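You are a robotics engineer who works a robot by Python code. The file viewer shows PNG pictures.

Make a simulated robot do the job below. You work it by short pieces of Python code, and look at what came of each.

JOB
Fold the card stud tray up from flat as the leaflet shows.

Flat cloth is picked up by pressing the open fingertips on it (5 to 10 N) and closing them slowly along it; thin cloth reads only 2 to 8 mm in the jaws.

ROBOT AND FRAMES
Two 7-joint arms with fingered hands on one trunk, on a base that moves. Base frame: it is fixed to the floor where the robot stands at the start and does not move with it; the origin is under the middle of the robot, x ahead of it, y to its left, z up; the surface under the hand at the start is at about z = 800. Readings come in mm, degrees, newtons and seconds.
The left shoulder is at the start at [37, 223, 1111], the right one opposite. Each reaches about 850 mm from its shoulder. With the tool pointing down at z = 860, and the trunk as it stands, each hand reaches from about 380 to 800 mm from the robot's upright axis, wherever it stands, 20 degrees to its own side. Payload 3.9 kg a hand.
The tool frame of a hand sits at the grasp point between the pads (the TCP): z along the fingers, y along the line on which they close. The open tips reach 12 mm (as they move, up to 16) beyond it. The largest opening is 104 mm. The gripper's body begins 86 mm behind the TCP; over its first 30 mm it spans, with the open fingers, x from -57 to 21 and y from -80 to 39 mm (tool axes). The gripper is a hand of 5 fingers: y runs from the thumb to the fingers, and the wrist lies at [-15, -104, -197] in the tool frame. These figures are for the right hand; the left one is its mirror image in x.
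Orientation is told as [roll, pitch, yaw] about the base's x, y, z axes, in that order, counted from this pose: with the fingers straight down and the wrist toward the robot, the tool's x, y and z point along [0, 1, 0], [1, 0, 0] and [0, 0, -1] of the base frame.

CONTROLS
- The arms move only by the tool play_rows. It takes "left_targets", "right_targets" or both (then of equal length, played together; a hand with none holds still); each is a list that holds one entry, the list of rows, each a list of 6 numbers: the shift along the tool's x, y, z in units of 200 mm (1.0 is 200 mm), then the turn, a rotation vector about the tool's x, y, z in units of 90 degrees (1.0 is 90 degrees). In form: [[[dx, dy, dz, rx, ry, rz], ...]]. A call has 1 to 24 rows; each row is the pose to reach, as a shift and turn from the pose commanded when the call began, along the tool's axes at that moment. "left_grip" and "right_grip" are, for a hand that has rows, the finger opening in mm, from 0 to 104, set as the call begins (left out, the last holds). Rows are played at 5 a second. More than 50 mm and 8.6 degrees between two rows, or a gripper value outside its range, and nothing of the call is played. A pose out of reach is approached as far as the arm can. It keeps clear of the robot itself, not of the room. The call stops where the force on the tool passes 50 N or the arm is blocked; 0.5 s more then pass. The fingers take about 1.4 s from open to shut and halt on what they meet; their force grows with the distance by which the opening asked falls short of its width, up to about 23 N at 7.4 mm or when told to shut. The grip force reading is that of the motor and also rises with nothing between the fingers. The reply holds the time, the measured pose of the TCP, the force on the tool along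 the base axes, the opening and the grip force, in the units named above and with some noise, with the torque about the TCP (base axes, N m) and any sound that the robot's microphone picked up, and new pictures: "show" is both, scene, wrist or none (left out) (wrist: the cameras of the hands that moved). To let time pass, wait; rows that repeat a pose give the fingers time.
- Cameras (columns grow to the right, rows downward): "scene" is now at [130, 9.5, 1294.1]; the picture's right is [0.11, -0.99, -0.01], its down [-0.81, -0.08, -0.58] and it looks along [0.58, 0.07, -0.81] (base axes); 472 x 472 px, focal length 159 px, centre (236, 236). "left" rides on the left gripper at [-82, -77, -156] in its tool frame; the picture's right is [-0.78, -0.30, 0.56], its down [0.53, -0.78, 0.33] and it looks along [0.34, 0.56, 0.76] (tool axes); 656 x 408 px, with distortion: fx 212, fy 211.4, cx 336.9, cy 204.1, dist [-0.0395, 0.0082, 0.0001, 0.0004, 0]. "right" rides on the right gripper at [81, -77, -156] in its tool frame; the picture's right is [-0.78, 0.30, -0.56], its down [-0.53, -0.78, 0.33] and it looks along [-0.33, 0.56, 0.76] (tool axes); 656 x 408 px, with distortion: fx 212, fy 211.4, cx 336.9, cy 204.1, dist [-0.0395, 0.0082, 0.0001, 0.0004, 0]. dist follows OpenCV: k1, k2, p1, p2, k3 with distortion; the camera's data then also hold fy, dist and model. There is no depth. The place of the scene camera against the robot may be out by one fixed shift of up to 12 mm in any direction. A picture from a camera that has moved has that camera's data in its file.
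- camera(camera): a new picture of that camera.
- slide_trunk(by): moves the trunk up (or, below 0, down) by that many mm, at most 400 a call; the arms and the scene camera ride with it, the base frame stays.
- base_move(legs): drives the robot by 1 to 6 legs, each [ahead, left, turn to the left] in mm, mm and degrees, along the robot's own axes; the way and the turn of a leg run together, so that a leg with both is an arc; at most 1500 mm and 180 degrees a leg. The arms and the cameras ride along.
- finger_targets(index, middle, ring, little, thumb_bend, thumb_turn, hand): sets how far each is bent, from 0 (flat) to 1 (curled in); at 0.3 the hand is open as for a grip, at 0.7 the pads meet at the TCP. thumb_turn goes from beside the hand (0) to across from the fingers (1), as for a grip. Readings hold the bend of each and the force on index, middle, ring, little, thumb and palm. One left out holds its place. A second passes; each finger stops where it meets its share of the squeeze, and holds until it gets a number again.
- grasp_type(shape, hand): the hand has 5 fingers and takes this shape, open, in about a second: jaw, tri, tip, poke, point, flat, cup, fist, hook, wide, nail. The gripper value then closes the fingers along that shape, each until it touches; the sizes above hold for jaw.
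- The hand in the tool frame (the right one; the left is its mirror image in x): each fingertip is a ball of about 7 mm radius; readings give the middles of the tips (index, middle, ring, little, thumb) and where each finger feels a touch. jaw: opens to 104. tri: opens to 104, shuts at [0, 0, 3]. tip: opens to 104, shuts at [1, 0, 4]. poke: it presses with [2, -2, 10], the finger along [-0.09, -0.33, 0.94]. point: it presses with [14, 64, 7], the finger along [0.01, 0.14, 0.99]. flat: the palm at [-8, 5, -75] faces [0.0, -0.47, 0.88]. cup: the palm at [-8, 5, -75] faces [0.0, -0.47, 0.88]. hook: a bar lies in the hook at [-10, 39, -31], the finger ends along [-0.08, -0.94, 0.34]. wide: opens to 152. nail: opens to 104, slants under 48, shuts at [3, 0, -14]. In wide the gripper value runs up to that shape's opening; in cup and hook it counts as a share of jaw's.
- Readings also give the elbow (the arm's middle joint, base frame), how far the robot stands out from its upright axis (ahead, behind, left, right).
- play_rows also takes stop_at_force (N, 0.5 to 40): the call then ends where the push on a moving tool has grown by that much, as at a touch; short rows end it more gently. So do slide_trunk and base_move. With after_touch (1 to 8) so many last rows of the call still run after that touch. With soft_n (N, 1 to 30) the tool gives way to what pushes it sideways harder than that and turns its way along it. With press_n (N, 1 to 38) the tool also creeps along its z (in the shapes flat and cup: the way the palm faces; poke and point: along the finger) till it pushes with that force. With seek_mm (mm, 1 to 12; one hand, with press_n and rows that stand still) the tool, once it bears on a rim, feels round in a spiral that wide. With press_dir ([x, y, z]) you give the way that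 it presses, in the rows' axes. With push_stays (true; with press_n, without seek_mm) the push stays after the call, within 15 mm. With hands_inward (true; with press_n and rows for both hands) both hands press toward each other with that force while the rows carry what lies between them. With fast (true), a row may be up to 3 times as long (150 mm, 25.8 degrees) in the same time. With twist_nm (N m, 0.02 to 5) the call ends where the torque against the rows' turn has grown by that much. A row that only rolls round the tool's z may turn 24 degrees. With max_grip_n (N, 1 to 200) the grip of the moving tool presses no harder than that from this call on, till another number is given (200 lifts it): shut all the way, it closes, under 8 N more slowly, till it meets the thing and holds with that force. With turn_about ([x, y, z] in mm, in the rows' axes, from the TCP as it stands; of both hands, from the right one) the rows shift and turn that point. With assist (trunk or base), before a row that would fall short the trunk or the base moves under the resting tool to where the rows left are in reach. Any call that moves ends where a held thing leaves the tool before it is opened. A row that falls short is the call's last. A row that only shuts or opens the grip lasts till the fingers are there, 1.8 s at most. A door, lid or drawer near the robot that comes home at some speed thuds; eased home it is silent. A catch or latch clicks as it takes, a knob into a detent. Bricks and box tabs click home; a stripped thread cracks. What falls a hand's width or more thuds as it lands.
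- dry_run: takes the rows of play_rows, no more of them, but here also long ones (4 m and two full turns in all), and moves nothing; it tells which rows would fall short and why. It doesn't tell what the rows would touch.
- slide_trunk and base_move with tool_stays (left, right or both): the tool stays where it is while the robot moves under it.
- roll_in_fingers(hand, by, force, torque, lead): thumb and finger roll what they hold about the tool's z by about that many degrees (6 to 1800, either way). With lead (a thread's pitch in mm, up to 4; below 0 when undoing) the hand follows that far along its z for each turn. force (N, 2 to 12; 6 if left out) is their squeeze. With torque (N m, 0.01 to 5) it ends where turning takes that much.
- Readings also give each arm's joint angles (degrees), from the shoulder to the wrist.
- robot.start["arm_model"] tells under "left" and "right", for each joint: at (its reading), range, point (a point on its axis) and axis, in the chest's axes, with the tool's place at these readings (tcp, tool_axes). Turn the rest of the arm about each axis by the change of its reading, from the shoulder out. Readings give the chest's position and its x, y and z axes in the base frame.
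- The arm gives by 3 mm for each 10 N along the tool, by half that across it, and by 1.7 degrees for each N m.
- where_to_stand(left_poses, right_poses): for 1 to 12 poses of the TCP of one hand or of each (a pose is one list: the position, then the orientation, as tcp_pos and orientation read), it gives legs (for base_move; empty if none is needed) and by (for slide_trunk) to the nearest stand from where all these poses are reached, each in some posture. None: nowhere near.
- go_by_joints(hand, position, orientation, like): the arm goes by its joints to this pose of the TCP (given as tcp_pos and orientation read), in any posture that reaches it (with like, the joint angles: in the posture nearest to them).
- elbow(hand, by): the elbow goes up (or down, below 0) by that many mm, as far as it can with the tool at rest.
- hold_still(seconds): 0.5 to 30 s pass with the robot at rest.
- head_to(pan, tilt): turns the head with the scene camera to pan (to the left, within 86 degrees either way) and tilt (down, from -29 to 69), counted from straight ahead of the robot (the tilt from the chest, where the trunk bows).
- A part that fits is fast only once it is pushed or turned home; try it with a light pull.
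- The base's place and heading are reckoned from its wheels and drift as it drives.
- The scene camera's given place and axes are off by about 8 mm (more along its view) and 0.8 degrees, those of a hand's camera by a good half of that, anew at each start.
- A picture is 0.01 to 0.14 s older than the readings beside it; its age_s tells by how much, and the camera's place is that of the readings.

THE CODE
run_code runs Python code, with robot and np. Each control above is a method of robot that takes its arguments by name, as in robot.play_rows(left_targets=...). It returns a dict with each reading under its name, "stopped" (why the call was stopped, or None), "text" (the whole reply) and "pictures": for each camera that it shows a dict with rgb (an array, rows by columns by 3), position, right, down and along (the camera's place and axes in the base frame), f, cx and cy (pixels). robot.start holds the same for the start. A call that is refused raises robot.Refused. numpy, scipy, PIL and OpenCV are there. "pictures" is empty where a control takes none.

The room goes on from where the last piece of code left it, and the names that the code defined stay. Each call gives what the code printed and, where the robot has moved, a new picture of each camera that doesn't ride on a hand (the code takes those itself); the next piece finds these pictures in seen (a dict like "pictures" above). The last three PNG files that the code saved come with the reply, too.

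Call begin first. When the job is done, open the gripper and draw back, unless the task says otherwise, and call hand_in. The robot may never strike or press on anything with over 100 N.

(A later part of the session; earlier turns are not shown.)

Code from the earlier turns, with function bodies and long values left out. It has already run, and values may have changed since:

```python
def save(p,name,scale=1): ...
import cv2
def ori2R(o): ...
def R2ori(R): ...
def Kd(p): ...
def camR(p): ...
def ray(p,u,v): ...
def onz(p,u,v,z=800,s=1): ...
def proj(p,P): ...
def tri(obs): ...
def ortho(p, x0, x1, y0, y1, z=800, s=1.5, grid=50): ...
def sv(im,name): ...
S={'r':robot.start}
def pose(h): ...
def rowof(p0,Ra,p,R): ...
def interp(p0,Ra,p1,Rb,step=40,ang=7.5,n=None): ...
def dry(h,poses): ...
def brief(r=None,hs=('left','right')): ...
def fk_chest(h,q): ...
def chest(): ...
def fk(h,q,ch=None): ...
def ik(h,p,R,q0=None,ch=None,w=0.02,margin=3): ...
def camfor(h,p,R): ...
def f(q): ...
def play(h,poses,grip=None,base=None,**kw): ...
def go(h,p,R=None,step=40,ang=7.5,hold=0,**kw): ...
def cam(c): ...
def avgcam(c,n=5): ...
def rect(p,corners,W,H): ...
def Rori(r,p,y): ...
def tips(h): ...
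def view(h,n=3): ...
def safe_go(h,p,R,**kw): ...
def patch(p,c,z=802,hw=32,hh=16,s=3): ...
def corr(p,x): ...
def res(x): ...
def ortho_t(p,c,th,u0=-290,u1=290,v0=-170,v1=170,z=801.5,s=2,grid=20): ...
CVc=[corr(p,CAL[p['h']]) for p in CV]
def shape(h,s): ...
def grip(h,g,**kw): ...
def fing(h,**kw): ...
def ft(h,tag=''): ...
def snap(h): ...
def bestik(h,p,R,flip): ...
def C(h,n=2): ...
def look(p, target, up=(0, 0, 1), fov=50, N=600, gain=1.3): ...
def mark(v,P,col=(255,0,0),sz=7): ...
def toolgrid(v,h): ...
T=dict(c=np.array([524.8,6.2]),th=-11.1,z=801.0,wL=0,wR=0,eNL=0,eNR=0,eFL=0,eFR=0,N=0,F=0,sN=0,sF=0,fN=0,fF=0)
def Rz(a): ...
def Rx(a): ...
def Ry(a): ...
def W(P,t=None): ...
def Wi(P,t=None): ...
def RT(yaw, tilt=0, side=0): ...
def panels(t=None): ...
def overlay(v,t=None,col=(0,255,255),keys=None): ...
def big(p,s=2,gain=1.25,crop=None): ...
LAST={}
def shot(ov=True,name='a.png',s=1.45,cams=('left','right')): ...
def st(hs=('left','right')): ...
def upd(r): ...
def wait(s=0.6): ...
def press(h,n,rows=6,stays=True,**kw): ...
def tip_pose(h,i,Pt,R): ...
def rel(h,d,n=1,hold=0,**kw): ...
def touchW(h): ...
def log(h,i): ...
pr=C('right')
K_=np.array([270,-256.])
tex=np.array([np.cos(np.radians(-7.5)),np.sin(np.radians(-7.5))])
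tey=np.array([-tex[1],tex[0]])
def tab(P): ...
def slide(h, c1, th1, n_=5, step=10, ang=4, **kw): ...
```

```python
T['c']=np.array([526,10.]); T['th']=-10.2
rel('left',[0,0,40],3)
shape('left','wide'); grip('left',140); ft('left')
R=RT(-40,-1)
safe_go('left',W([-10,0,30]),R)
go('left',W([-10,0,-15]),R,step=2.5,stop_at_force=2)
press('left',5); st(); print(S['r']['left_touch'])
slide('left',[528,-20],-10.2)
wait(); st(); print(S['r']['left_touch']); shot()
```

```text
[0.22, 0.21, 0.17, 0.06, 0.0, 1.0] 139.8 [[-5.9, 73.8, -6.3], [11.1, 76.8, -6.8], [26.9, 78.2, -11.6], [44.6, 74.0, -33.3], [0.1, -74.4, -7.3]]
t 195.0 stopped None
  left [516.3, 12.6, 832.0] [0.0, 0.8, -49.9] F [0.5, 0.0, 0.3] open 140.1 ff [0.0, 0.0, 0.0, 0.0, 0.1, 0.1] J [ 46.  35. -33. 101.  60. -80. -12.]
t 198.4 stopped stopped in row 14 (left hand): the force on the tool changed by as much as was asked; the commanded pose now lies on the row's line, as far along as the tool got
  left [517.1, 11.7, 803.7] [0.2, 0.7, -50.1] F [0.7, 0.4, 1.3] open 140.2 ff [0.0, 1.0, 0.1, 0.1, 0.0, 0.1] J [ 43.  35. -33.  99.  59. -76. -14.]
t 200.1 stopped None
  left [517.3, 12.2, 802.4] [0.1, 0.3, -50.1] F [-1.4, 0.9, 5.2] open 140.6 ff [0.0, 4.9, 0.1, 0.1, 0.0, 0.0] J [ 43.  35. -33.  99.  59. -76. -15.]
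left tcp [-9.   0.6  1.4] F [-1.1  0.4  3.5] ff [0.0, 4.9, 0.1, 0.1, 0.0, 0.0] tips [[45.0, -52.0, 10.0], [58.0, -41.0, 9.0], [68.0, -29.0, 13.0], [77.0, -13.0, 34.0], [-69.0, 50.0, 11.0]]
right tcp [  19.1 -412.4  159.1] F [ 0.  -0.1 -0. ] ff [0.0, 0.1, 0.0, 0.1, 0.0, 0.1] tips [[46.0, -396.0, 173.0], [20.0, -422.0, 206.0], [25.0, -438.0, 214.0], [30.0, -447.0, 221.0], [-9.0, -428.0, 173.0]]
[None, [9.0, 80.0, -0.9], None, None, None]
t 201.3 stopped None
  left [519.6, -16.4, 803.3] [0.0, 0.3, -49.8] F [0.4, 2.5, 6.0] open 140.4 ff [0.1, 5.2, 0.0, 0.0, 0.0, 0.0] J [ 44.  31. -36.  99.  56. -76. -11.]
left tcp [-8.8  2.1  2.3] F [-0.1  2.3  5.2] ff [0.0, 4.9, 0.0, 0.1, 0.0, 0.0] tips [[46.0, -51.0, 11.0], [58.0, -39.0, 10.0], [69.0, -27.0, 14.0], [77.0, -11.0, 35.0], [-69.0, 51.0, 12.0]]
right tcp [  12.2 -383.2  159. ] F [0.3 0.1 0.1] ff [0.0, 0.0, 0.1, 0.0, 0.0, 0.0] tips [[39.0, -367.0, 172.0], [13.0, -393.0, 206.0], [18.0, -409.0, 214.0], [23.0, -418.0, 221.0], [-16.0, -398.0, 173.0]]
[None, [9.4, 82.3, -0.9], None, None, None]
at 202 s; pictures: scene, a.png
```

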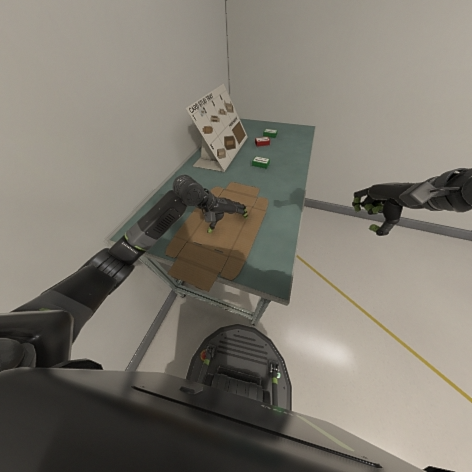

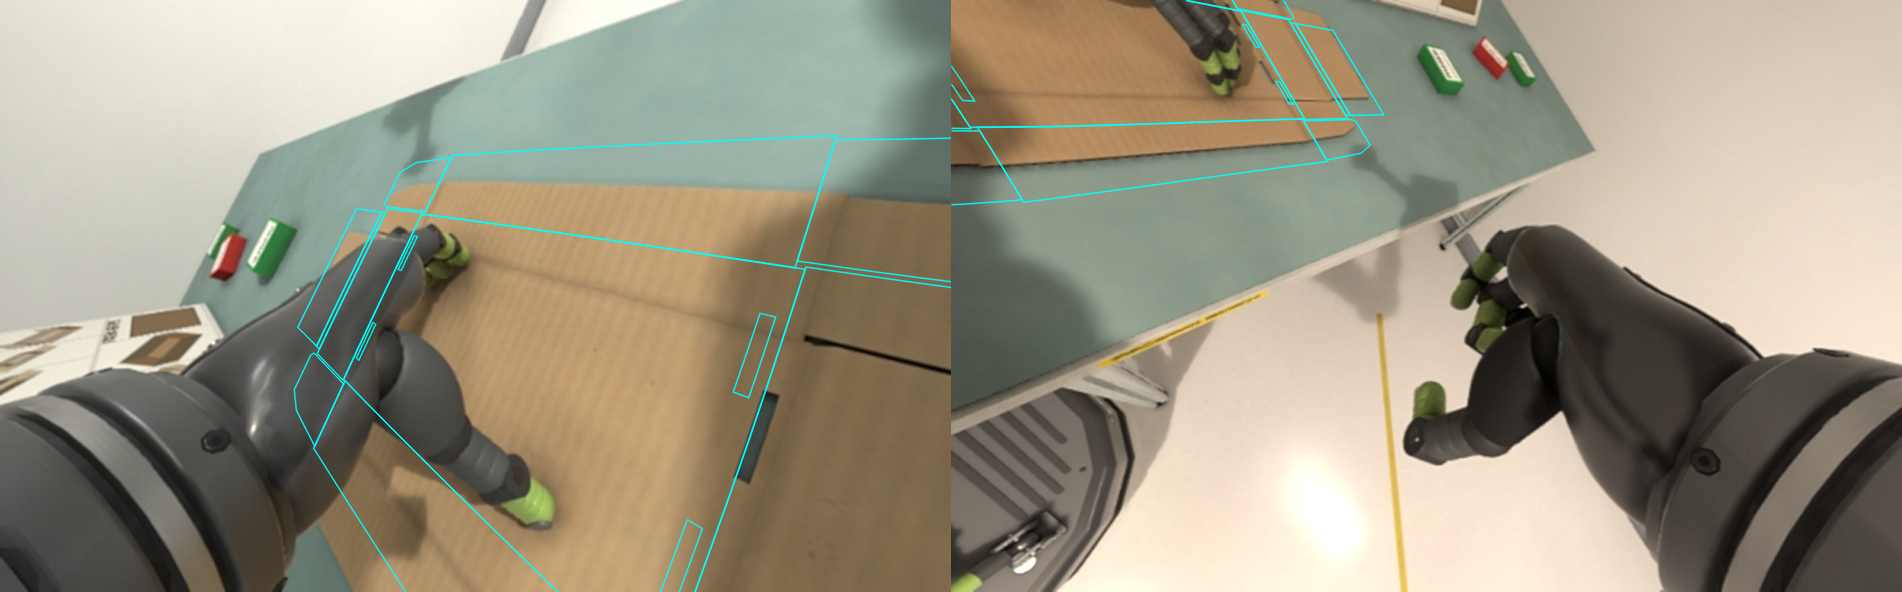

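```python
T['c']=np.array([526,10.]); T['th']=-10.2
rel('left',[0,0,50],3)
shape('left','jaw'); grip('left',104)
R=RT(0,0,8)
safe_go('left',W([-5,163,50]),R); print(S['r']['left_elbow'],S['r']['stands out'])
safe_go('left',W([-5,163,20]),R)
go('left',W([-5,163,0]),R,step=2,stop_at_force=1.5)
press('left',3,stays=False); st(['left']); print(touchW('left')); shot()
```

```text
t 206.2 stopped None
  left [550.0, 174.6, 853.6] [8.0, -0.2, -10.3] F [-0.8, 0.6, -0.2] open 103.0 ff [0.0, 0.0, 0.0, 0.0, 0.1, 0.0] J [ 42.  46. -25. 103.  40. -81.  14.]
[192.2, 304.3, 935.6] [627.0, 402.0, 532.0, 580.0]
t 207.3 stopped None
  left [549.8, 170.1, 823.1] [7.9, 0.1, -10.3] F [-0.2, 0.2, 0.2] open 103.0 ff [0.0, 0.0, 0.0, 0.0, 0.0, 0.0] J [ 39.  45. -26. 102.  38. -78.  14.]
t 209.3 stopped stopped in row 7 (left hand): the force on the tool changed by as much as was asked; the commanded pose now lies on the row's line, as far along as the tool got
  left [549.4, 168.1, 810.8] [7.9, 0.0, -10.3] F [0.6, -0.8, 0.6] open 102.2 ff [0.0, 0.6, 0.0, 0.0, 0.0, 0.1] J [ 38.  44. -26. 101.  37. -76.  14.]
t 210.6 stopped None
  left [549.8, 169.0, 810.5] [8.0, -0.3, -10.4] F [0.7, -1.1, 2.6] open 101.3 ff [0.0, 3.3, 0.0, 0.0, 0.0, 0.0] J [ 38.  45. -26. 101.  37. -75.  14.]
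left tcp [ -4.7 160.7   9.5] F [-0.2 -0.3  2.3] ff [0.0, 3.3, 0.0, 0.0, 0.0, 0.0] tips [[54.0, 155.0, 6.0], [54.0, 172.0, 8.0], [55.0, 186.0, 14.0], [53.0, 200.0, 35.0], [-64.0, 161.0, 7.0]]
[None, [57.6, 169.5, -0.8], None, None, None]
at 211 s; pictures: scene, a.png
```

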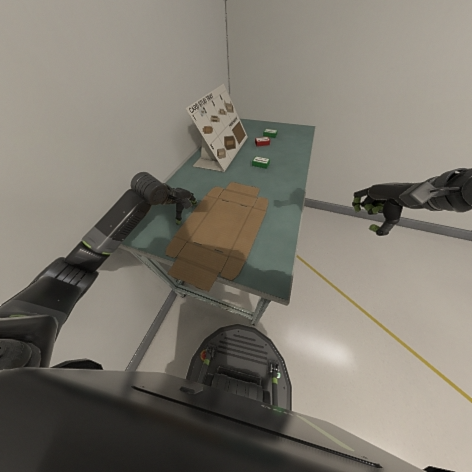

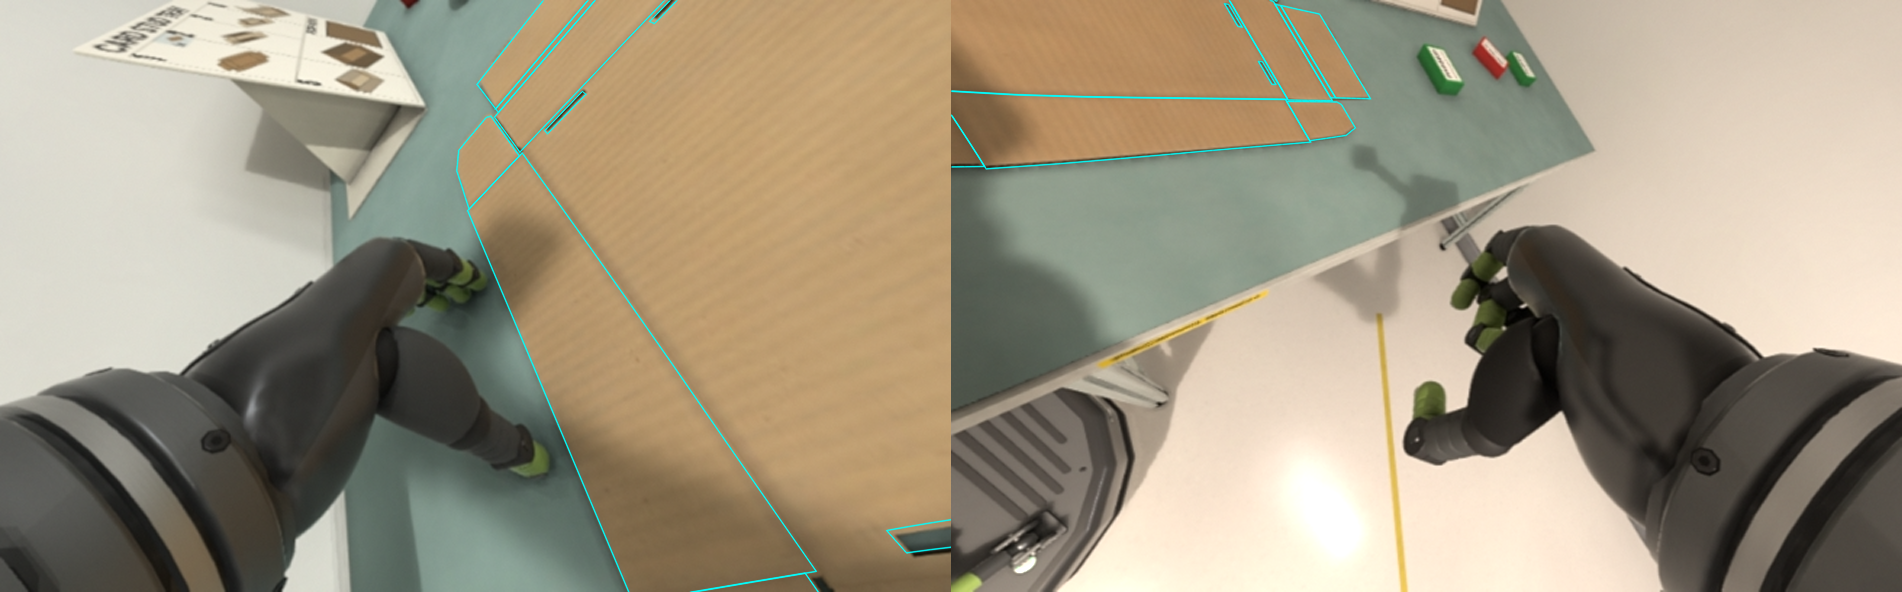

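```python
def relR(h,d,dyaw,n,hold=1,**kw):
    p0,Ra=pose(h); ps=interp(p0,Ra,p0+np.array(d,float),Rz(dyaw)@Ra,n=n)
    r=play(h,ps+[ps[-1]]*hold,**kw); brief(r,(h,)); return r
relR('left',[-6,-55,0],5,10,press_n=2)
wait(); st(['left']); print(touchW('left'))
T['c']=np.array([520,-37.]); T['th']=-8; shot()
```

```text
t 213.1 stopped None
  left [545.4, 115.2, 810.0] [8.3, -0.3, -5.0] F [1.2, 2.3, 4.4] open 95.6 ff [0.1, 3.3, 0.0, 0.1, 0.8, 0.0] J [ 39.  38. -30. 105.  27. -83.  25.]
left tcp [  0.4 106.9   9.2] F [0.  2.4 4.6] ff [0.1, 3.8, 0.0, 0.1, 0.5, 0.1] tips [[59.0, 106.0, 7.0], [58.0, 124.0, 8.0], [58.0, 138.0, 14.0], [54.0, 152.0, 35.0], [-57.0, 100.0, 7.0]]
[None, [61.9, 121.2, -0.7], None, None, [-58.8, 95.9, 1.6]]
at 217 s; pictures: scene, a.png
```

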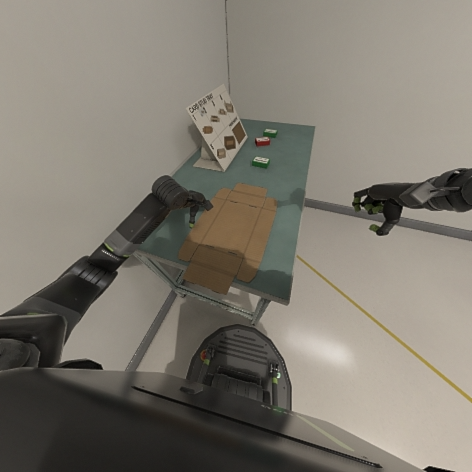

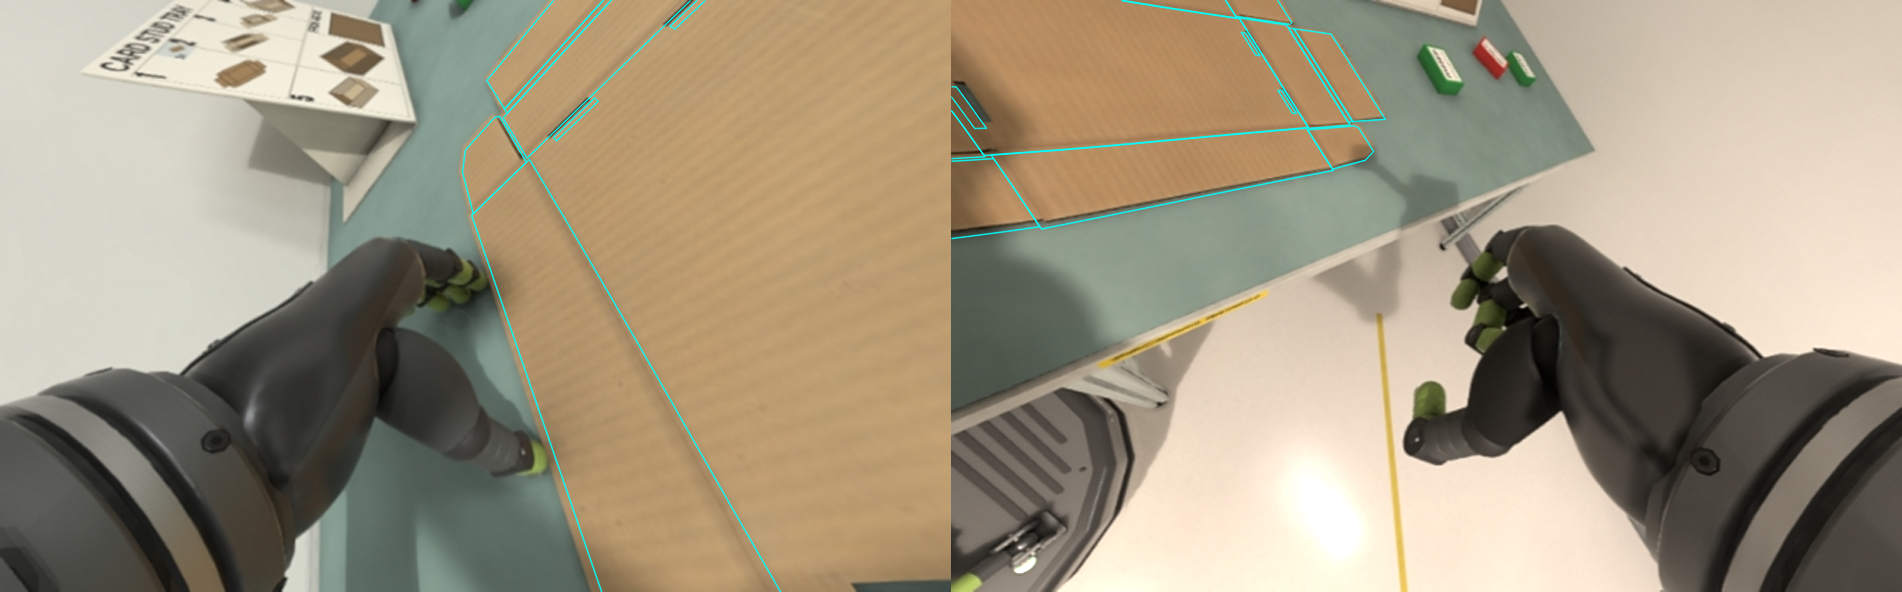

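```python
safe_go('right',[480,-430,960],ori2R((0,0,45)))
relR('left',[-12,-145,0],0,20,press_n=2)
wait(); st(['left']); print(touchW('left'))
T['c']=np.array([509,-179.]); T['th']=-8; shot()
```

```text
t 220.4 stopped None
  right [479.6, -430.9, 959.4] [0.3, 0.0, 45.3] F [-0.1, 0.3, 0.2] open 47.9 ff [0.0, 0.1, 0.0, 0.0, 0.1, 0.1] J [ 60.  62. -35. 107.  87. -79. -10.]
t 225.3 stopped None
  left [531.9, -29.4, 809.7] [8.2, -0.5, -4.7] F [0.8, 2.4, 4.7] open 94.4 ff [0.4, 4.0, 0.0, 0.0, 0.3, 0.0] J [ 44.  20. -42. 105.  13. -94.  35.]
left tcp [12.2  8.   9. ] F [1.3 1.4 3.9] ff [3.9, 0.1, 0.0, 0.1, 0.1, 0.0] tips [[67.0, 5.0, 5.0], [70.0, 23.0, 8.0], [71.0, 37.0, 14.0], [67.0, 51.0, 35.0], [-48.0, 6.0, 6.0]]
[[70.6, 3.2, -0.8], None, None, None, None]
at 226 s; pictures: scene, a.png
```

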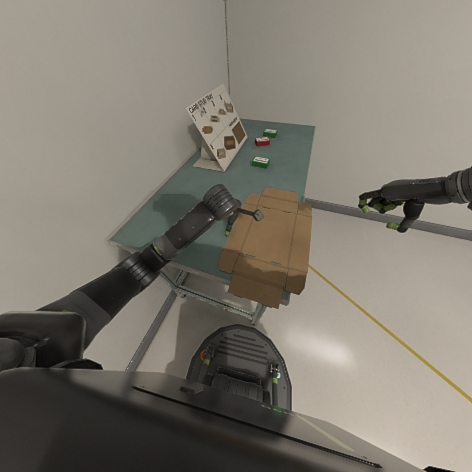

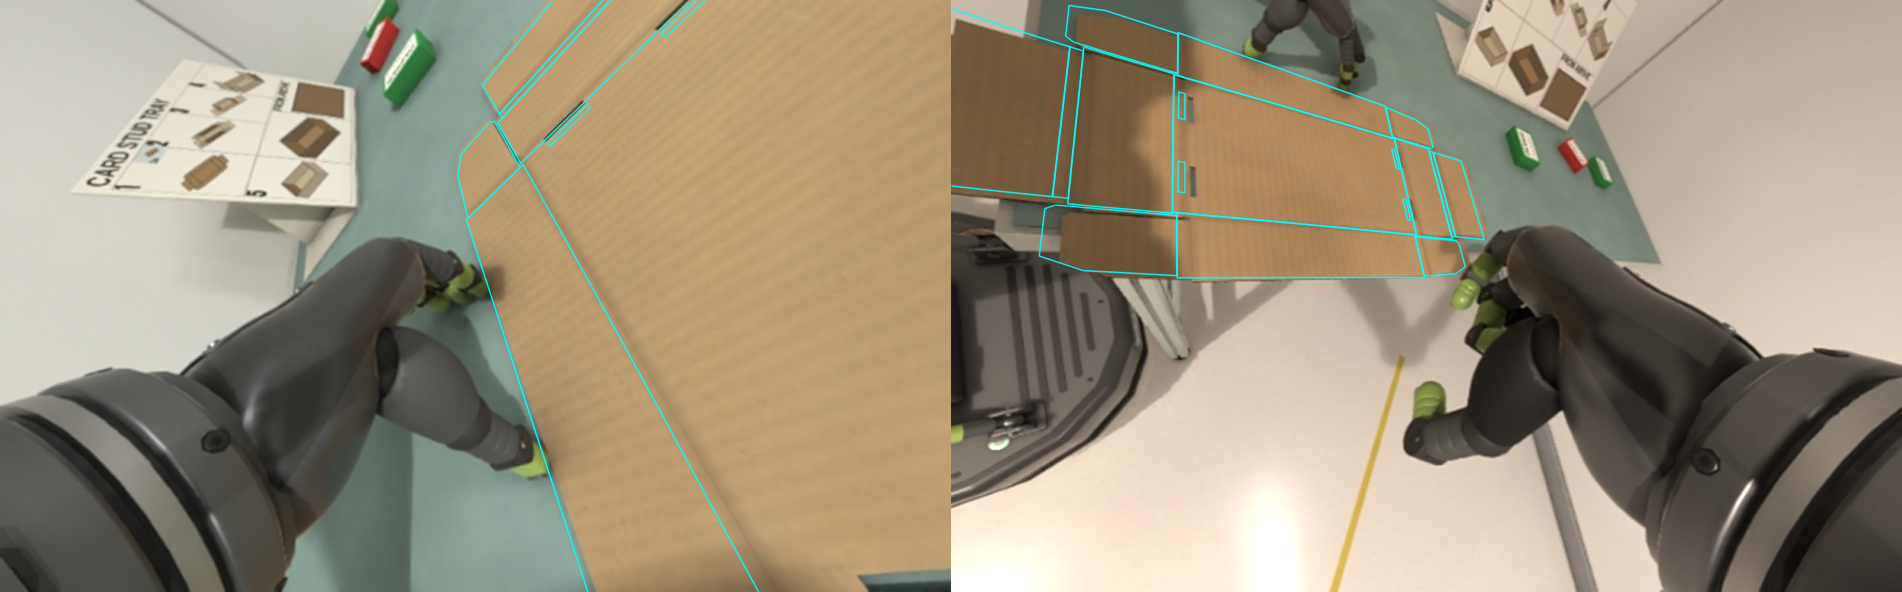

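```python
from scipy.ndimage import map_coordinates, gaussian_filter
def samples(t):
    P=panels(t); pts=[];tan=[];own=[]
    for k,Q in P.items():
        if k=='B': continue
        n=len(Q)
        if k[0]=='w': es=[1]+([0] if abs(t['eF'+k[1]])>30 else [])+([2] if abs(t['eN'+k[1]])>30 else [])+([3] if t[k]>30 else [])
        elif k[0]=='e': es=[0,2,3,4]
        elif k.startswith('slot'): es=[0,1,2,3]
        elif k in('N','F'): es=[1,3]+([0] if t[k]>30 else [])+([2] if t['s'+k]+t['f'+k]>60 else [])
        elif k[0]=='s': es=[]
        else: es=[1,2,3]
        for e in es:
            a,b=Q[e],Q[(e+1)%n]; L=np.linalg.norm(b-a); m={'w':14 if e in(1,3) else 5,'e':4}.get(k[0],2 if k.startswith('slot') else 8 if e in(0,2) else 5)
            for f in (np.arange(m)+.5)/m: pts.append(a+(b-a)*f); tan.append((b-a)/L); own.append((k,e))
    return np.array(pts),np.array(tan),own
def visible(pts,cam_t,t):
    vis=np.ones(len(pts),bool); D=cam_t-pts; D/=np.linalg.norm(D,axis=1)[:,None]
    for k,Q in panels(t).items():
        if k.startswith('slot'): continue
        n=np.cross(Q[1]-Q[0],Q[-1]-Q[0]); n/=np.linalg.norm(n)
        s=((Q[0]-pts)@n)/(D@n+1e-9); X=pts+s[:,None]*D; ins=s>4
        for i in range(len(Q)): ins&=(np.cross(Q[(i+1)%len(Q)]-Q[i],X-Q[i])@n)>0
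        vis&=~ins
    return vis
def prep(p):
    im=np.asarray(p['rgb'],np.float32)+4; R_,G_,B_=im[...,0],im[...,1],im[...,2]
    brown=(R_>G_*1.13)&(G_>B_*1.12)&(R_>40)
    lime=(G_>R_*1.02)&(G_>B_*1.45); dark=(im.max(2)<95)&(R_<B_*1.35)&(G_<R_*1.12)
    hand=cv2.morphologyEx((lime|dark).astype(np.uint8),cv2.MORPH_OPEN,np.ones((4,4)))
    hand=cv2.dilate(hand,np.ones((7,7)))
    L=np.log(im); F=[gaussian_filter(L.mean(2),0.7),2.5*gaussian_filter(L[...,0]-L[...,1],0.7)]
    return F,hand,cv2.dilate(brown.astype(np.uint8),np.ones((5,5)))
def getx(t,keys): return np.array([t['c'][0] if k=='x' else t['c'][1] if k=='y' else t[k] for k in keys],float)
def setx(t,keys,x):
    t=dict(t); t['c']=t['c'].copy()
    for k,v in zip(keys,x):
        if k=='x': t['c'][0]=v
        elif k=='y': t['c'][1]=v
        else: t[k]=v
    return t
def fit(views,keys=('x','y','th'),rs=(10,7,4,3,2),t=None,apply=True):
    t=dict(t or T); keys=list(keys); pre=[prep(p) for p in views]
    for rr in rs:
        pts,tan,own=samples(t); x0=getx(t,keys); PW=W(pts,t); J3=[]
        for i in range(len(keys)):
            x=x0.copy(); x[i]+=0.01; t2=setx(t,keys,x); q=samples(t2)[0]
            J3.append((W(q,t2)-PW)/0.01 if len(q)==len(pts) else 0*PW)
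        A=[];b=[];w=[]
        for p,(F,hand,brown) in zip(views,pre):
            uv=proj(p,PW); tv=proj(p,W(pts+tan,t))-uv; tv/=np.linalg.norm(tv,axis=1)[:,None]+1e-9; nv=np.stack([-tv[:,1],tv[:,0]],1)
            H,Wd=hand.shape; ok=visible(pts,Wi(p['position'],t),t)&(uv[:,0]>3)&(uv[:,0]<Wd-4)&(uv[:,1]>3)&(uv[:,1]<H-4)
            ss=np.arange(-rr-.5,rr+.51,0.5); g=0
            for f in F:
                pr=sum(map_coordinates(f,[uv[:,1,None]+o*tv[:,1,None]+ss*nv[:,1,None],uv[:,0,None]+o*tv[:,0,None]+ss*nv[:,0,None]],order=1,mode='nearest') for o in(-1.5,0,1.5))/3
                g=g+(pr[:,2:]-pr[:,:-2])**2
            g=np.sqrt(g); s2=ss[1:-1]; co=[uv[:,1,None]+s2*nv[:,1,None],uv[:,0,None]+s2*nv[:,0,None]]
            g=g*(map_coordinates(hand,co,order=0,cval=1)==0)*(map_coordinates(brown,co,order=0)>0)
            k=np.argmax(g*np.exp(-0.5*(s2/rr)**2),1); gm=g[np.arange(len(k)),k]; ok&=gm>0.035
            J=np.stack([((proj(p,PW+0.01*j)-uv)/0.01*nv).sum(1) for j in J3],1)
            A.append(J[ok]); b.append(s2[k][ok]); w.append(np.minimum(gm[ok]/0.12,1)*(0.5 if p['h']=='scene' else 1))
        A=np.vstack(A);b=np.concatenate(b);w=np.concatenate(w); dx=np.zeros(len(keys))
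        for it in range(8):
            ww=w/(1+((A@dx-b)/(0.35*rr))**2) if it else w
            Hs=A.T@(A*ww[:,None])+np.eye(len(keys))*0.02; dx=np.linalg.solve(Hs,A.T@(ww*b))
        t=setx(t,keys,x0+dx)
    sd=np.sqrt(np.diag(np.linalg.inv(Hs)))
    print('fit',{k:(round(v,1),round(s_,1)) for k,v,s_ in zip(keys,getx(t,keys).tolist(),sd.tolist())},'n',len(b),'med',round(float(np.median(abs(A@dx-b))),2))
    if apply: T.update(t)
    return t
def show(name='a.png',s=1.45,cams=('left','right'),ov=True):
    ims=[]
    for h in cams:
        v=big(LAST[h],s)
        if ov: overlayv(v)
        ims.append(v['rgb'])
    sv(np.hstack(ims),name)
def overlayv(v,t=None,col=(0,255,255)):
    t=t or T; c=Wi(v['position'],t)
    for k,Q in panels(t).items():
        Q=np.vstack([np.linspace(Q[i],Q[(i+1)%len(Q)],max(2,int(np.linalg.norm(Q[i]-Q[(i+1)%len(Q)])/4))) for i in range(len(Q))])
        uv=proj(v,W(Q,t))[visible(Q,c,t)]
        for u in uv:
            if abs(u).max()<5000: cv2.circle(v['rgb'],(int(round(u[0]*8)),int(round(u[1]*8))),5,col,-1,cv2.LINE_AA,3)
def grab(cams=('left','right')):
    for h in cams: LAST[h]=C(h)
    return [LAST[h] for h in cams]
fit([LAST['left'],LAST['right']]); show(); print(tab(T['c']))
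```

```text
fit {'x': (516.7, 0.3), 'y': (-181.8, 0.2), 'th': (-7.0, 0.1)} n 178 med 0.47
[234.9 105.8]
at 226 s; pictures: a.png
```

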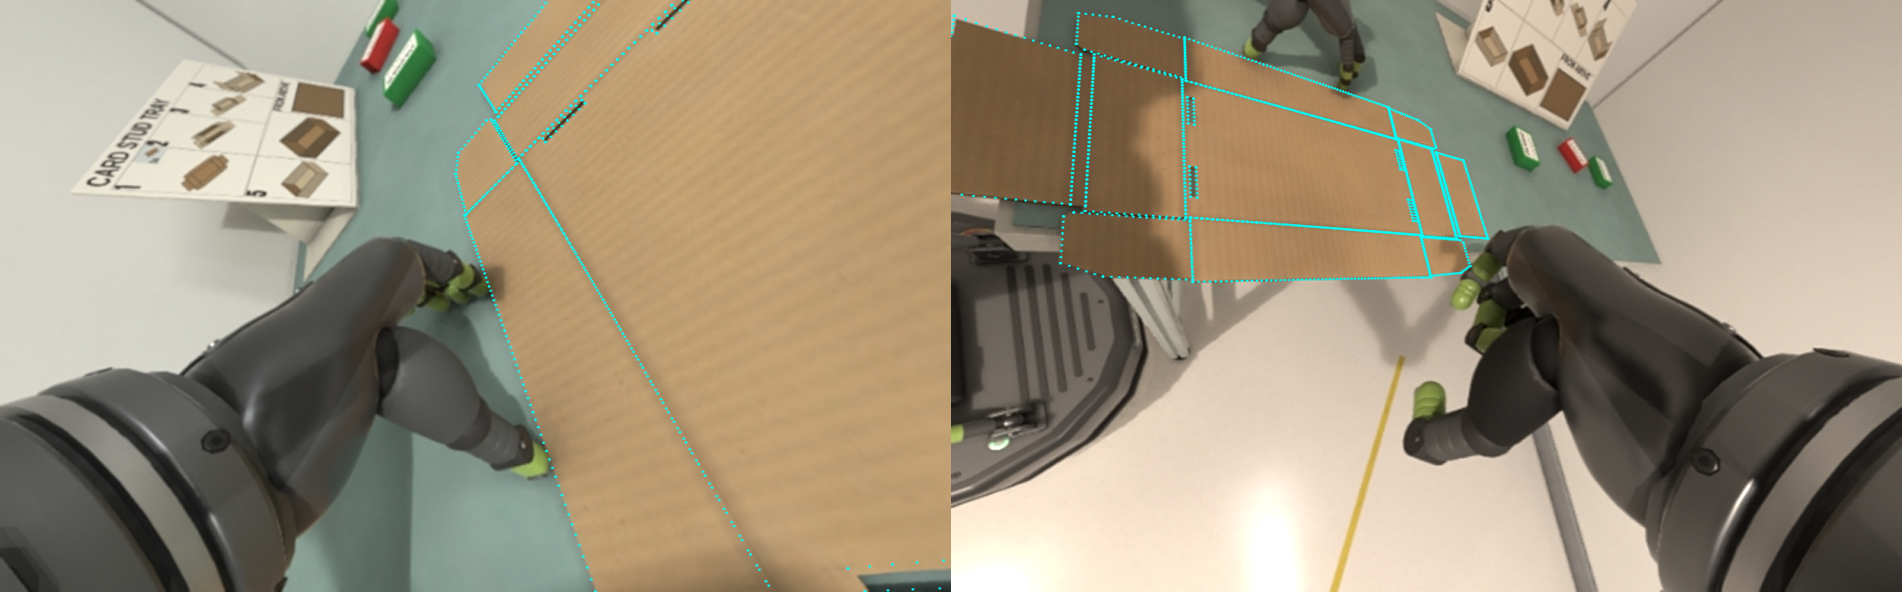

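```python
rel('left',[0,15,5],2); rel('left',[0,0,60],3)
grip('left',66)
def hold_at(h,P,R,n=10,dz=14):
    safe_go(h,W([P[0],P[1],60]),R); safe_go(h,W([P[0],P[1],dz+8]),R)
    go(h,W([P[0],P[1],dz-14]),R,step=2.5,stop_at_force=2); press(h,n)
hold_at('left',[-70,18],RT(-80))
R=RT(80,28)
safe_go('right',tip_pose('right',4,[40,-185,40],R),R)
safe_go('right',tip_pose('right',4,[40,-170,-15],R),R,step=15)
wait(); st(); fit(grab()); show()
```

```text
t 232.7 stopped None
  left [452.5, -155.1, 859.6] [0.2, 0.0, -86.9] F [0.1, 0.9, 0.1] open 66.9 ff [0.0, 0.0, 0.0, 0.0, 0.1, 0.1] J [ 53.  16. -41.  98.  67. -90. -29.]
t 233.4 stopped None
  left [449.2, -154.6, 824.4] [0.1, 0.1, -86.9] F [0.0, 0.0, 0.1] open 66.9 ff [0.1, 0.0, 0.1, 0.0, 0.1, 0.0] J [ 50.  16. -43.  98.  65. -87. -32.]
t 235.1 stopped stopped in row 6 (left hand): the force on the tool changed by as much as was asked; the commanded pose now lies on the row's line, as far along as the tool got
  left [448.4, -158.7, 815.1] [0.2, 0.0, -86.9] F [0.3, -0.5, 1.2] open 66.5 ff [0.0, 0.7, 0.0, 0.0, 0.0, 0.0] J [ 49.  16. -43.  97.  65. -86. -32.]
t 236.5 stopped None
  left [448.6, -158.6, 814.6] [0.3, -0.3, -86.8] F [0.6, 0.4, 10.3] open 65.9 ff [1.5, 5.8, 0.0, 0.0, 2.3, 0.0] J [ 49.  16. -43.  97.  65. -85. -33.]
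t 238.2 stopped None
  right [545.3, -336.9, 845.3] [-0.2, -28.1, 73.1] F [1.0, -1.1, -0.6] open 47.9 ff [0.0, 0.0, 0.1, 0.0, 0.0, 0.1] J [ 45.  41. -30.  80. 107. -67. -65.]
t 239.6 stopped None
  right [546.1, -321.7, 786.5] [0.6, -28.0, 72.7] F [-0.2, 0.8, -0.3] open 47.9 ff [0.0, 0.0, 0.1, 0.0, 0.0, 0.0] J [ 41.  37. -31.  74. 106. -65. -72.]
left tcp [-71.1  15.3  13.1] F [-0.3 -0.2  9.6] ff [0.0, 4.3, 0.0, 0.0, 5.3, 0.1] tips [[-70.0, -25.0, 9.0], [-54.0, -21.0, 10.0], [-38.0, -19.0, 13.0], [-22.0, -19.0, 26.0], [-78.0, 54.0, 10.0]]
right tcp [  47.7 -137.   -15.6] F [-0.2  0.2  0.1] ff [0.1, 0.0, 0.1, 0.0, 0.0, 0.0] tips [[51.0, -116.0, 11.0], [52.0, -164.0, 24.0], [67.0, -174.0, 29.0], [77.0, -179.0, 35.0], [40.0, -171.0, -18.0]]
fit {'x': (517.0, 0.2), 'y': (-181.0, 0.3), 'th': (-6.6, 0.1)} n 120 med 0.57
at 240 s; pictures: scene, a.png
```

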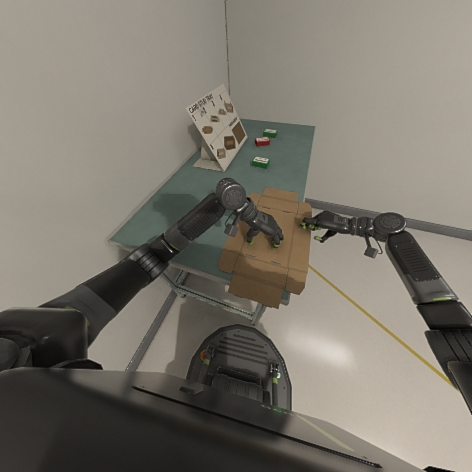

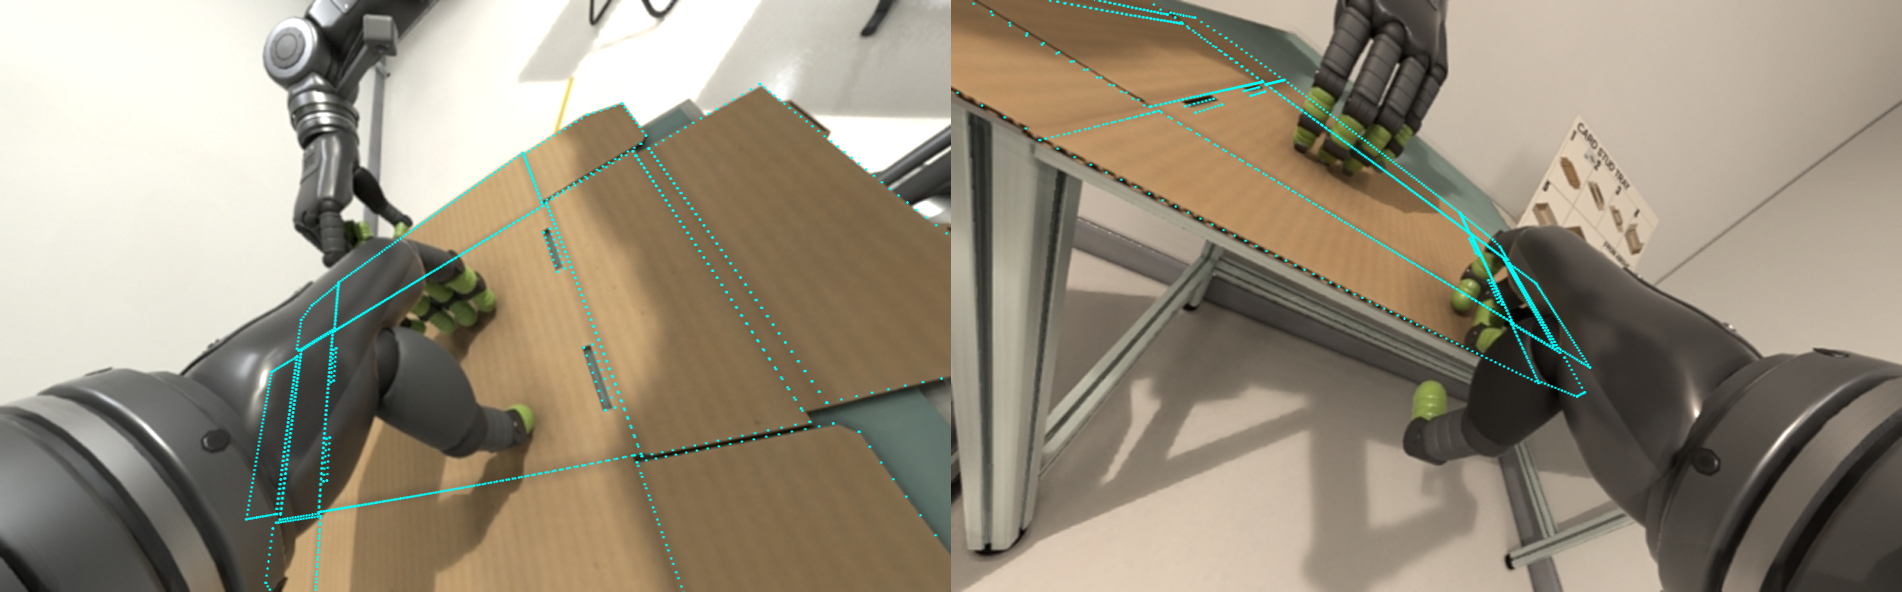

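```python
def settle():
    if 'left_mean force' not in S['r'] or 'right_mean force' not in S['r']: wait(0.5)
def path(h,i,pts,Rs,step=6,ang=5,hold=0,**kw):
    # lead fingertip i through tray-frame points
    settle(); p,R=pose(h); f=np.array(S['r'][h+'_fingertips'][i]) if np.isscalar(i) else np.array(i,float); a=p+R@f; ps=[]
    if not isinstance(Rs,list): Rs=[Rs]*len(pts)
    for P,Rn in zip(pts,Rs):
        seg=interp(a,R,W(P),Rn,step,ang); ps+=[(q-Rq@f,Rq) for q,Rq in seg]; a,R=seg[-1]
    ps+=[ps[-1]]*hold
    tx=dry(h,ps[::max(1,int(np.ceil(len(ps)/23)))]+[ps[-1]])
    if 'every row is in reach' not in tx: print('SKIP',tx[:400]); return None
    r=play(h,ps,**kw)
    if r['stopped']: print('STOP',r['stopped'][:90])
    return r
def wallpt(s,a,r,u,off=10.5):
    a=np.radians(a); return [u,s*(82+r*np.cos(a)+off*np.sin(a)),r*np.sin(a)-off*np.cos(a)]
path('right',4,[[40,-136,-15]],R,stop_at_force=4); wait(); log('right',4)
for a,r_ in [(5,54),(10,54),(20,53),(30,52),(45,50)]:
    rr=path('right',4,[wallpt(-1,a,r_,40)],R,stop_at_force=8); wait(); print(a,end=' '); log('right',4)
    if rr['stopped']: break
T['wR']=a; fit(grab(),['x','y','th','wR','eNR']); show(); st(['left'])
```

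```text
[  38.9 -134.2  -13.7] F [-0.5  0.1 -0.2] [0.1, 0.0, 0.0, 0.0, 0.1, 0.0] []
5 [  41.1 -137.2   -5.7] F [-0.1  0.8 -1.5] [0.0, 0.0, 0.0, 0.0, 1.4, 0.0] [None, None, None, None, [41.2, -137.3, 0.7]]
10 [  38.4 -137.5   -2.1] F [ 1.  -0.5 -2.9] [0.1, 0.0, 0.1, 0.0, 2.9, 0.0] [None, None, None, None, [39.9, -135.8, 4.4]]
20 [  41.4 -136.2    8. ] F [ 0.2 -1.1 -4.1] [0.0, 0.1, 0.0, 0.0, 4.4, 0.1] [None, None, None, None, [41.8, -135.4, 14.2]]
30 [  43.2 -131.5   19.9] F [ 1.8 -2.9 -5.3] [0.1, 0.1, 0.1, 0.0, 6.0, 0.0] [None, None, None, None, [42.9, -129.9, 24.5]]
45 [  40.  -125.2   24.5] F [ 3.4 -4.  -5. ] [0.0, 0.0, 0.1, 0.0, 6.4, 0.0] [None, None, None, None, [40.2, -123.9, 29.4]]
fit {'x': (516.9, 0.2), 'y': (-169.2, 0.4), 'th': (-3.5, 0.1), 'wR': (42.1, 0.3), 'eNR': (0.6, 1.3)} n 109 med 1.0
left tcp [-70.6   7.5  16.8] F [-1.6  2.4 11.1] ff [0.2, 10.4, 0.0, 0.0, 0.0, 0.1] tips [[-71.0, -33.0, 13.0], [-56.0, -28.0, 15.0], [-40.0, -29.0, 17.0], [-24.0, -30.0, 31.0], [-74.0, 49.0, 13.0]]
at 250 s; pictures: scene, a.png
```

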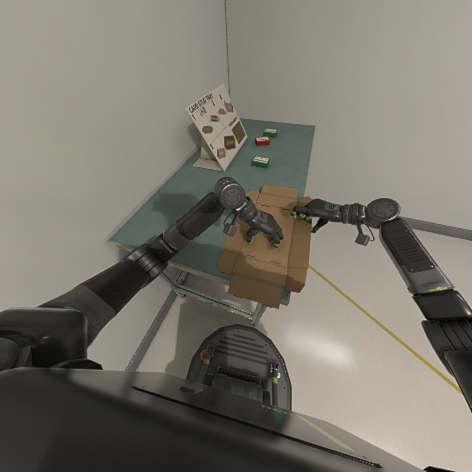

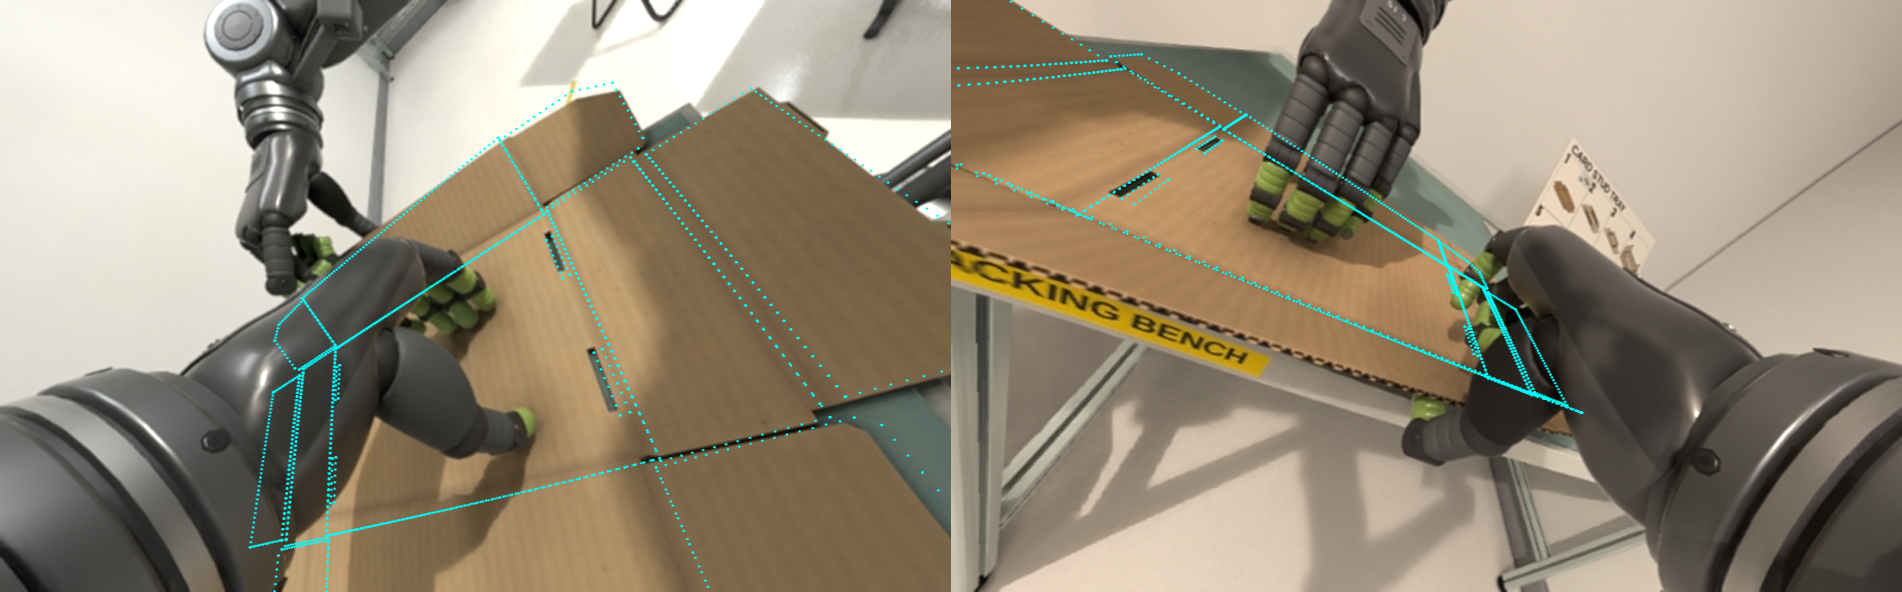

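```python
for d in [[0,-5,-7],[0,-4,-7],[0,-3,-7],[0,-3,-7]]:
    rel('right',d,2); wait(); log('right',4)
rel('right',[0,-45,0],4); rel('right',[0,-20,70],4); wait()
T['wR']=15; T['c']=np.array([517,-175.]); T['th']=-5
fit(grab(),['x','y','th','wR','eNR']); show(); st(['left'])
```

```text
STOP stopped in row 1 (left hand): the held thing left the tool; the commanded pose is now the measured one
[  32.5 -141.2   26.2] F [ 1.4 -3.7 -5.6] [0.0, 0.1, 0.1, 0.0, 6.3, 0.1] [None, None, None, None, [31.7, -138.1, 30.2]]
[  34.  -143.8   17.1] F [ 0.1 -0.2 -4.2] [0.0, 0.0, 0.0, 0.0, 3.8, 0.1] [None, None, None, None, [32.3, -140.8, 24.1]]
[  33.5 -146.4   10.7] F [ 0.5  0.1 -3. ] [0.0, 0.0, 0.0, 0.0, 2.6, 0.0] [None, None, None, None, [34.2, -143.7, 18.5]]
[  33.4 -151.     4.3] F [ 0.5  0.5 -0.6] [0.0, 0.1, 0.0, 0.0, 0.4, 0.0] [None, None, None, None, [34.3, -149.2, 12.9]]
fit {'x': (516.4, 0.2), 'y': (-177.7, 0.3), 'th': (-5.9, 0.1), 'wR': (11.4, 0.3), 'eNR': (-0.5, 0.5)} n 152 med 0.45
left tcp [-70.6  13.3  14.3] F [-1.   1.9  8.8] ff [0.0, 6.4, 0.0, 0.0, 2.5, 0.0] tips [[-70.0, -27.0, 11.0], [-54.0, -25.0, 11.0], [-38.0, -22.0, 15.0], [-22.0, -22.0, 28.0], [-77.0, 55.0, 12.0]]
at 260 s; pictures: scene, a.png
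```

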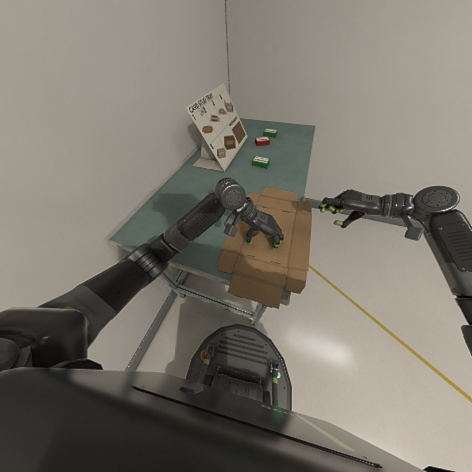

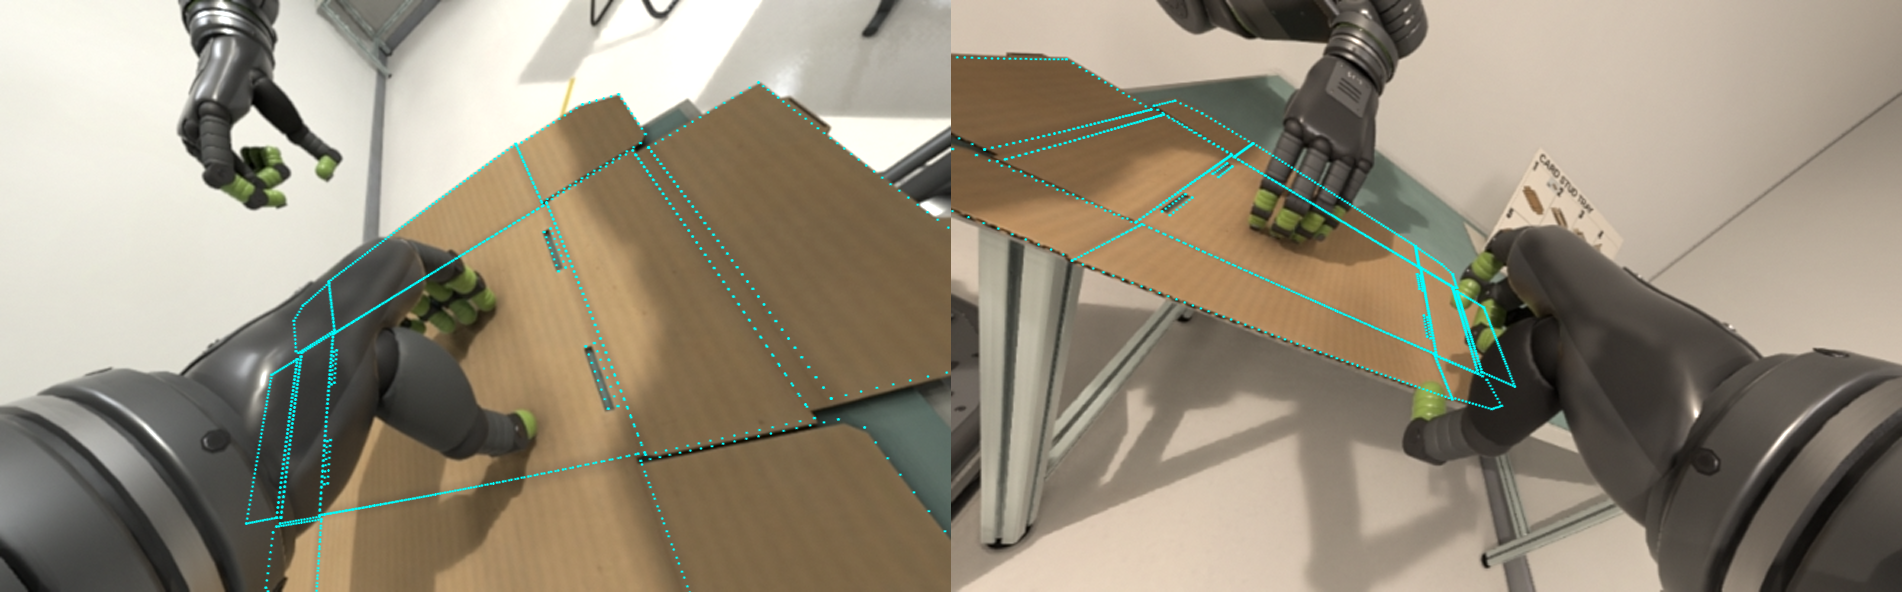

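```python
rel('left',[0,0,15],3)
R_L=RT(-85)
safe_go('left',W([-45,20,24]),R_L); go('left',W([-45,20,0]),R_L,step=2.5,stop_at_force=2); press('left',24,rows=8)
R=RT(85,28)
path('right',4,[[45,-175,30],[45,-165,-5]],R,step=15)
path('right',4,[wallpt(-1,8,54,45)],R,stop_at_force=5); wait(); log('right',4)
for a,r_,tl in [(25,53,28),(40,52,28),(55,51,26),(70,50,24),(85,49,22),(100,49,20)]:
    rr=path('right',4,[wallpt(-1,a,r_,45,9)],RT(85,tl),stop_at_force=10); wait(); print(a,end=' '); log('right',4)
    if rr['stopped'] and 'left the tool' not in rr['stopped']: break
T['wR']=a; fit(grab(),['x','y','th','wR','eNR']); show(); st(['left'])
```

```text
t 261.8 stopped None
  left [473.9, -154.6, 824.6] [-0.1, -0.3, -90.5] F [-0.2, -0.3, 0.1] open 67.3 ff [0.0, 0.0, 0.0, 0.1, 0.1, 0.0] J [ 53.  15. -42.  90.  69. -87. -39.]
t 263.7 stopped stopped in row 7 (left hand): the force on the tool changed by as much as was asked; the commanded pose now lies on the row's line, as far along as the tool got
  left [472.7, -152.7, 815.1] [0.3, -0.1, -91.0] F [-0.3, -0.1, 0.5] open 67.0 ff [0.1, 0.5, 0.0, 0.1, 0.1, 0.0] J [ 52.  15. -43.  90.  68. -86. -40.]
t 265.8 stopped None
  left [473.7, -152.5, 815.1] [0.7, -0.4, -91.1] F [-1.5, 2.2, 24.0] open 67.5 ff [5.1, 6.0, 0.1, 0.1, 13.8, 0.0] J [ 52.  15. -43.  89.  68. -86. -41.]
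[  44.3 -138.3   -3.5] F [-0.1  0.1  0.2] [0.0, 0.0, 0.0, 0.0, 0.0, 0.0] []
25 [  44.9 -133.4   14.5] F [ 0.4 -1.8 -3.9] [0.0, 0.0, 0.0, 0.0, 4.6, 0.1] [None, None, None, None, [45.6, -130.0, 19.6]]
40 [  46.2 -127.7   24.2] F [-0.1 -2.9 -5.9] [0.0, 0.0, 0.0, 0.1, 6.1, 0.0] [None, None, None, None, [46.7, -124.8, 28.6]]
55 [  45.2 -118.4   36.2] F [ 1.2 -3.4 -5.8] [0.0, 0.1, 0.0, 0.0, 5.6, 0.0] [None, None, None, None, [45.4, -113.9, 39.7]]
70 [  44.7 -108.1   46.3] F [ 0.9 -3.9 -3.5] [0.1, 0.0, 0.1, 0.0, 4.9, 0.1] [None, None, None, None, [44.5, -102.3, 48.8]]
85 [ 45.4 -96.5  49.8] F [-0.6 -5.7 -2.4] [0.0, 0.1, 0.0, 0.1, 5.5, 0.1] [None, None, None, None, [47.0, -90.0, 43.7]]
100 [ 45.3 -83.9  50.2] F [ 0.2 -4.9 -0.1] [0.0, 0.0, 0.0, 0.0, 5.0, 0.1] [None, None, None, None, [49.3, -76.1, 44.1]]
fit {'x': (517.0, 0.2), 'y': (-179.0, 0.2), 'th': (-6.0, 0.1), 'wR': (102.6, 0.3), 'eNR': (1.2, 0.4)} n 128 med 0.5
left tcp [-44.9  22.6  12.9] F [-1.4  3.4 23.8] ff [1.1, 10.5, 0.0, 0.0, 12.7, 0.1] tips [[-47.0, -17.0, 9.0], [-30.0, -18.0, 9.0], [-15.0, -15.0, 14.0], [1.0, -16.0, 27.0], [-48.0, 63.0, 10.0]]
at 282 s; pictures: scene, a.png
```

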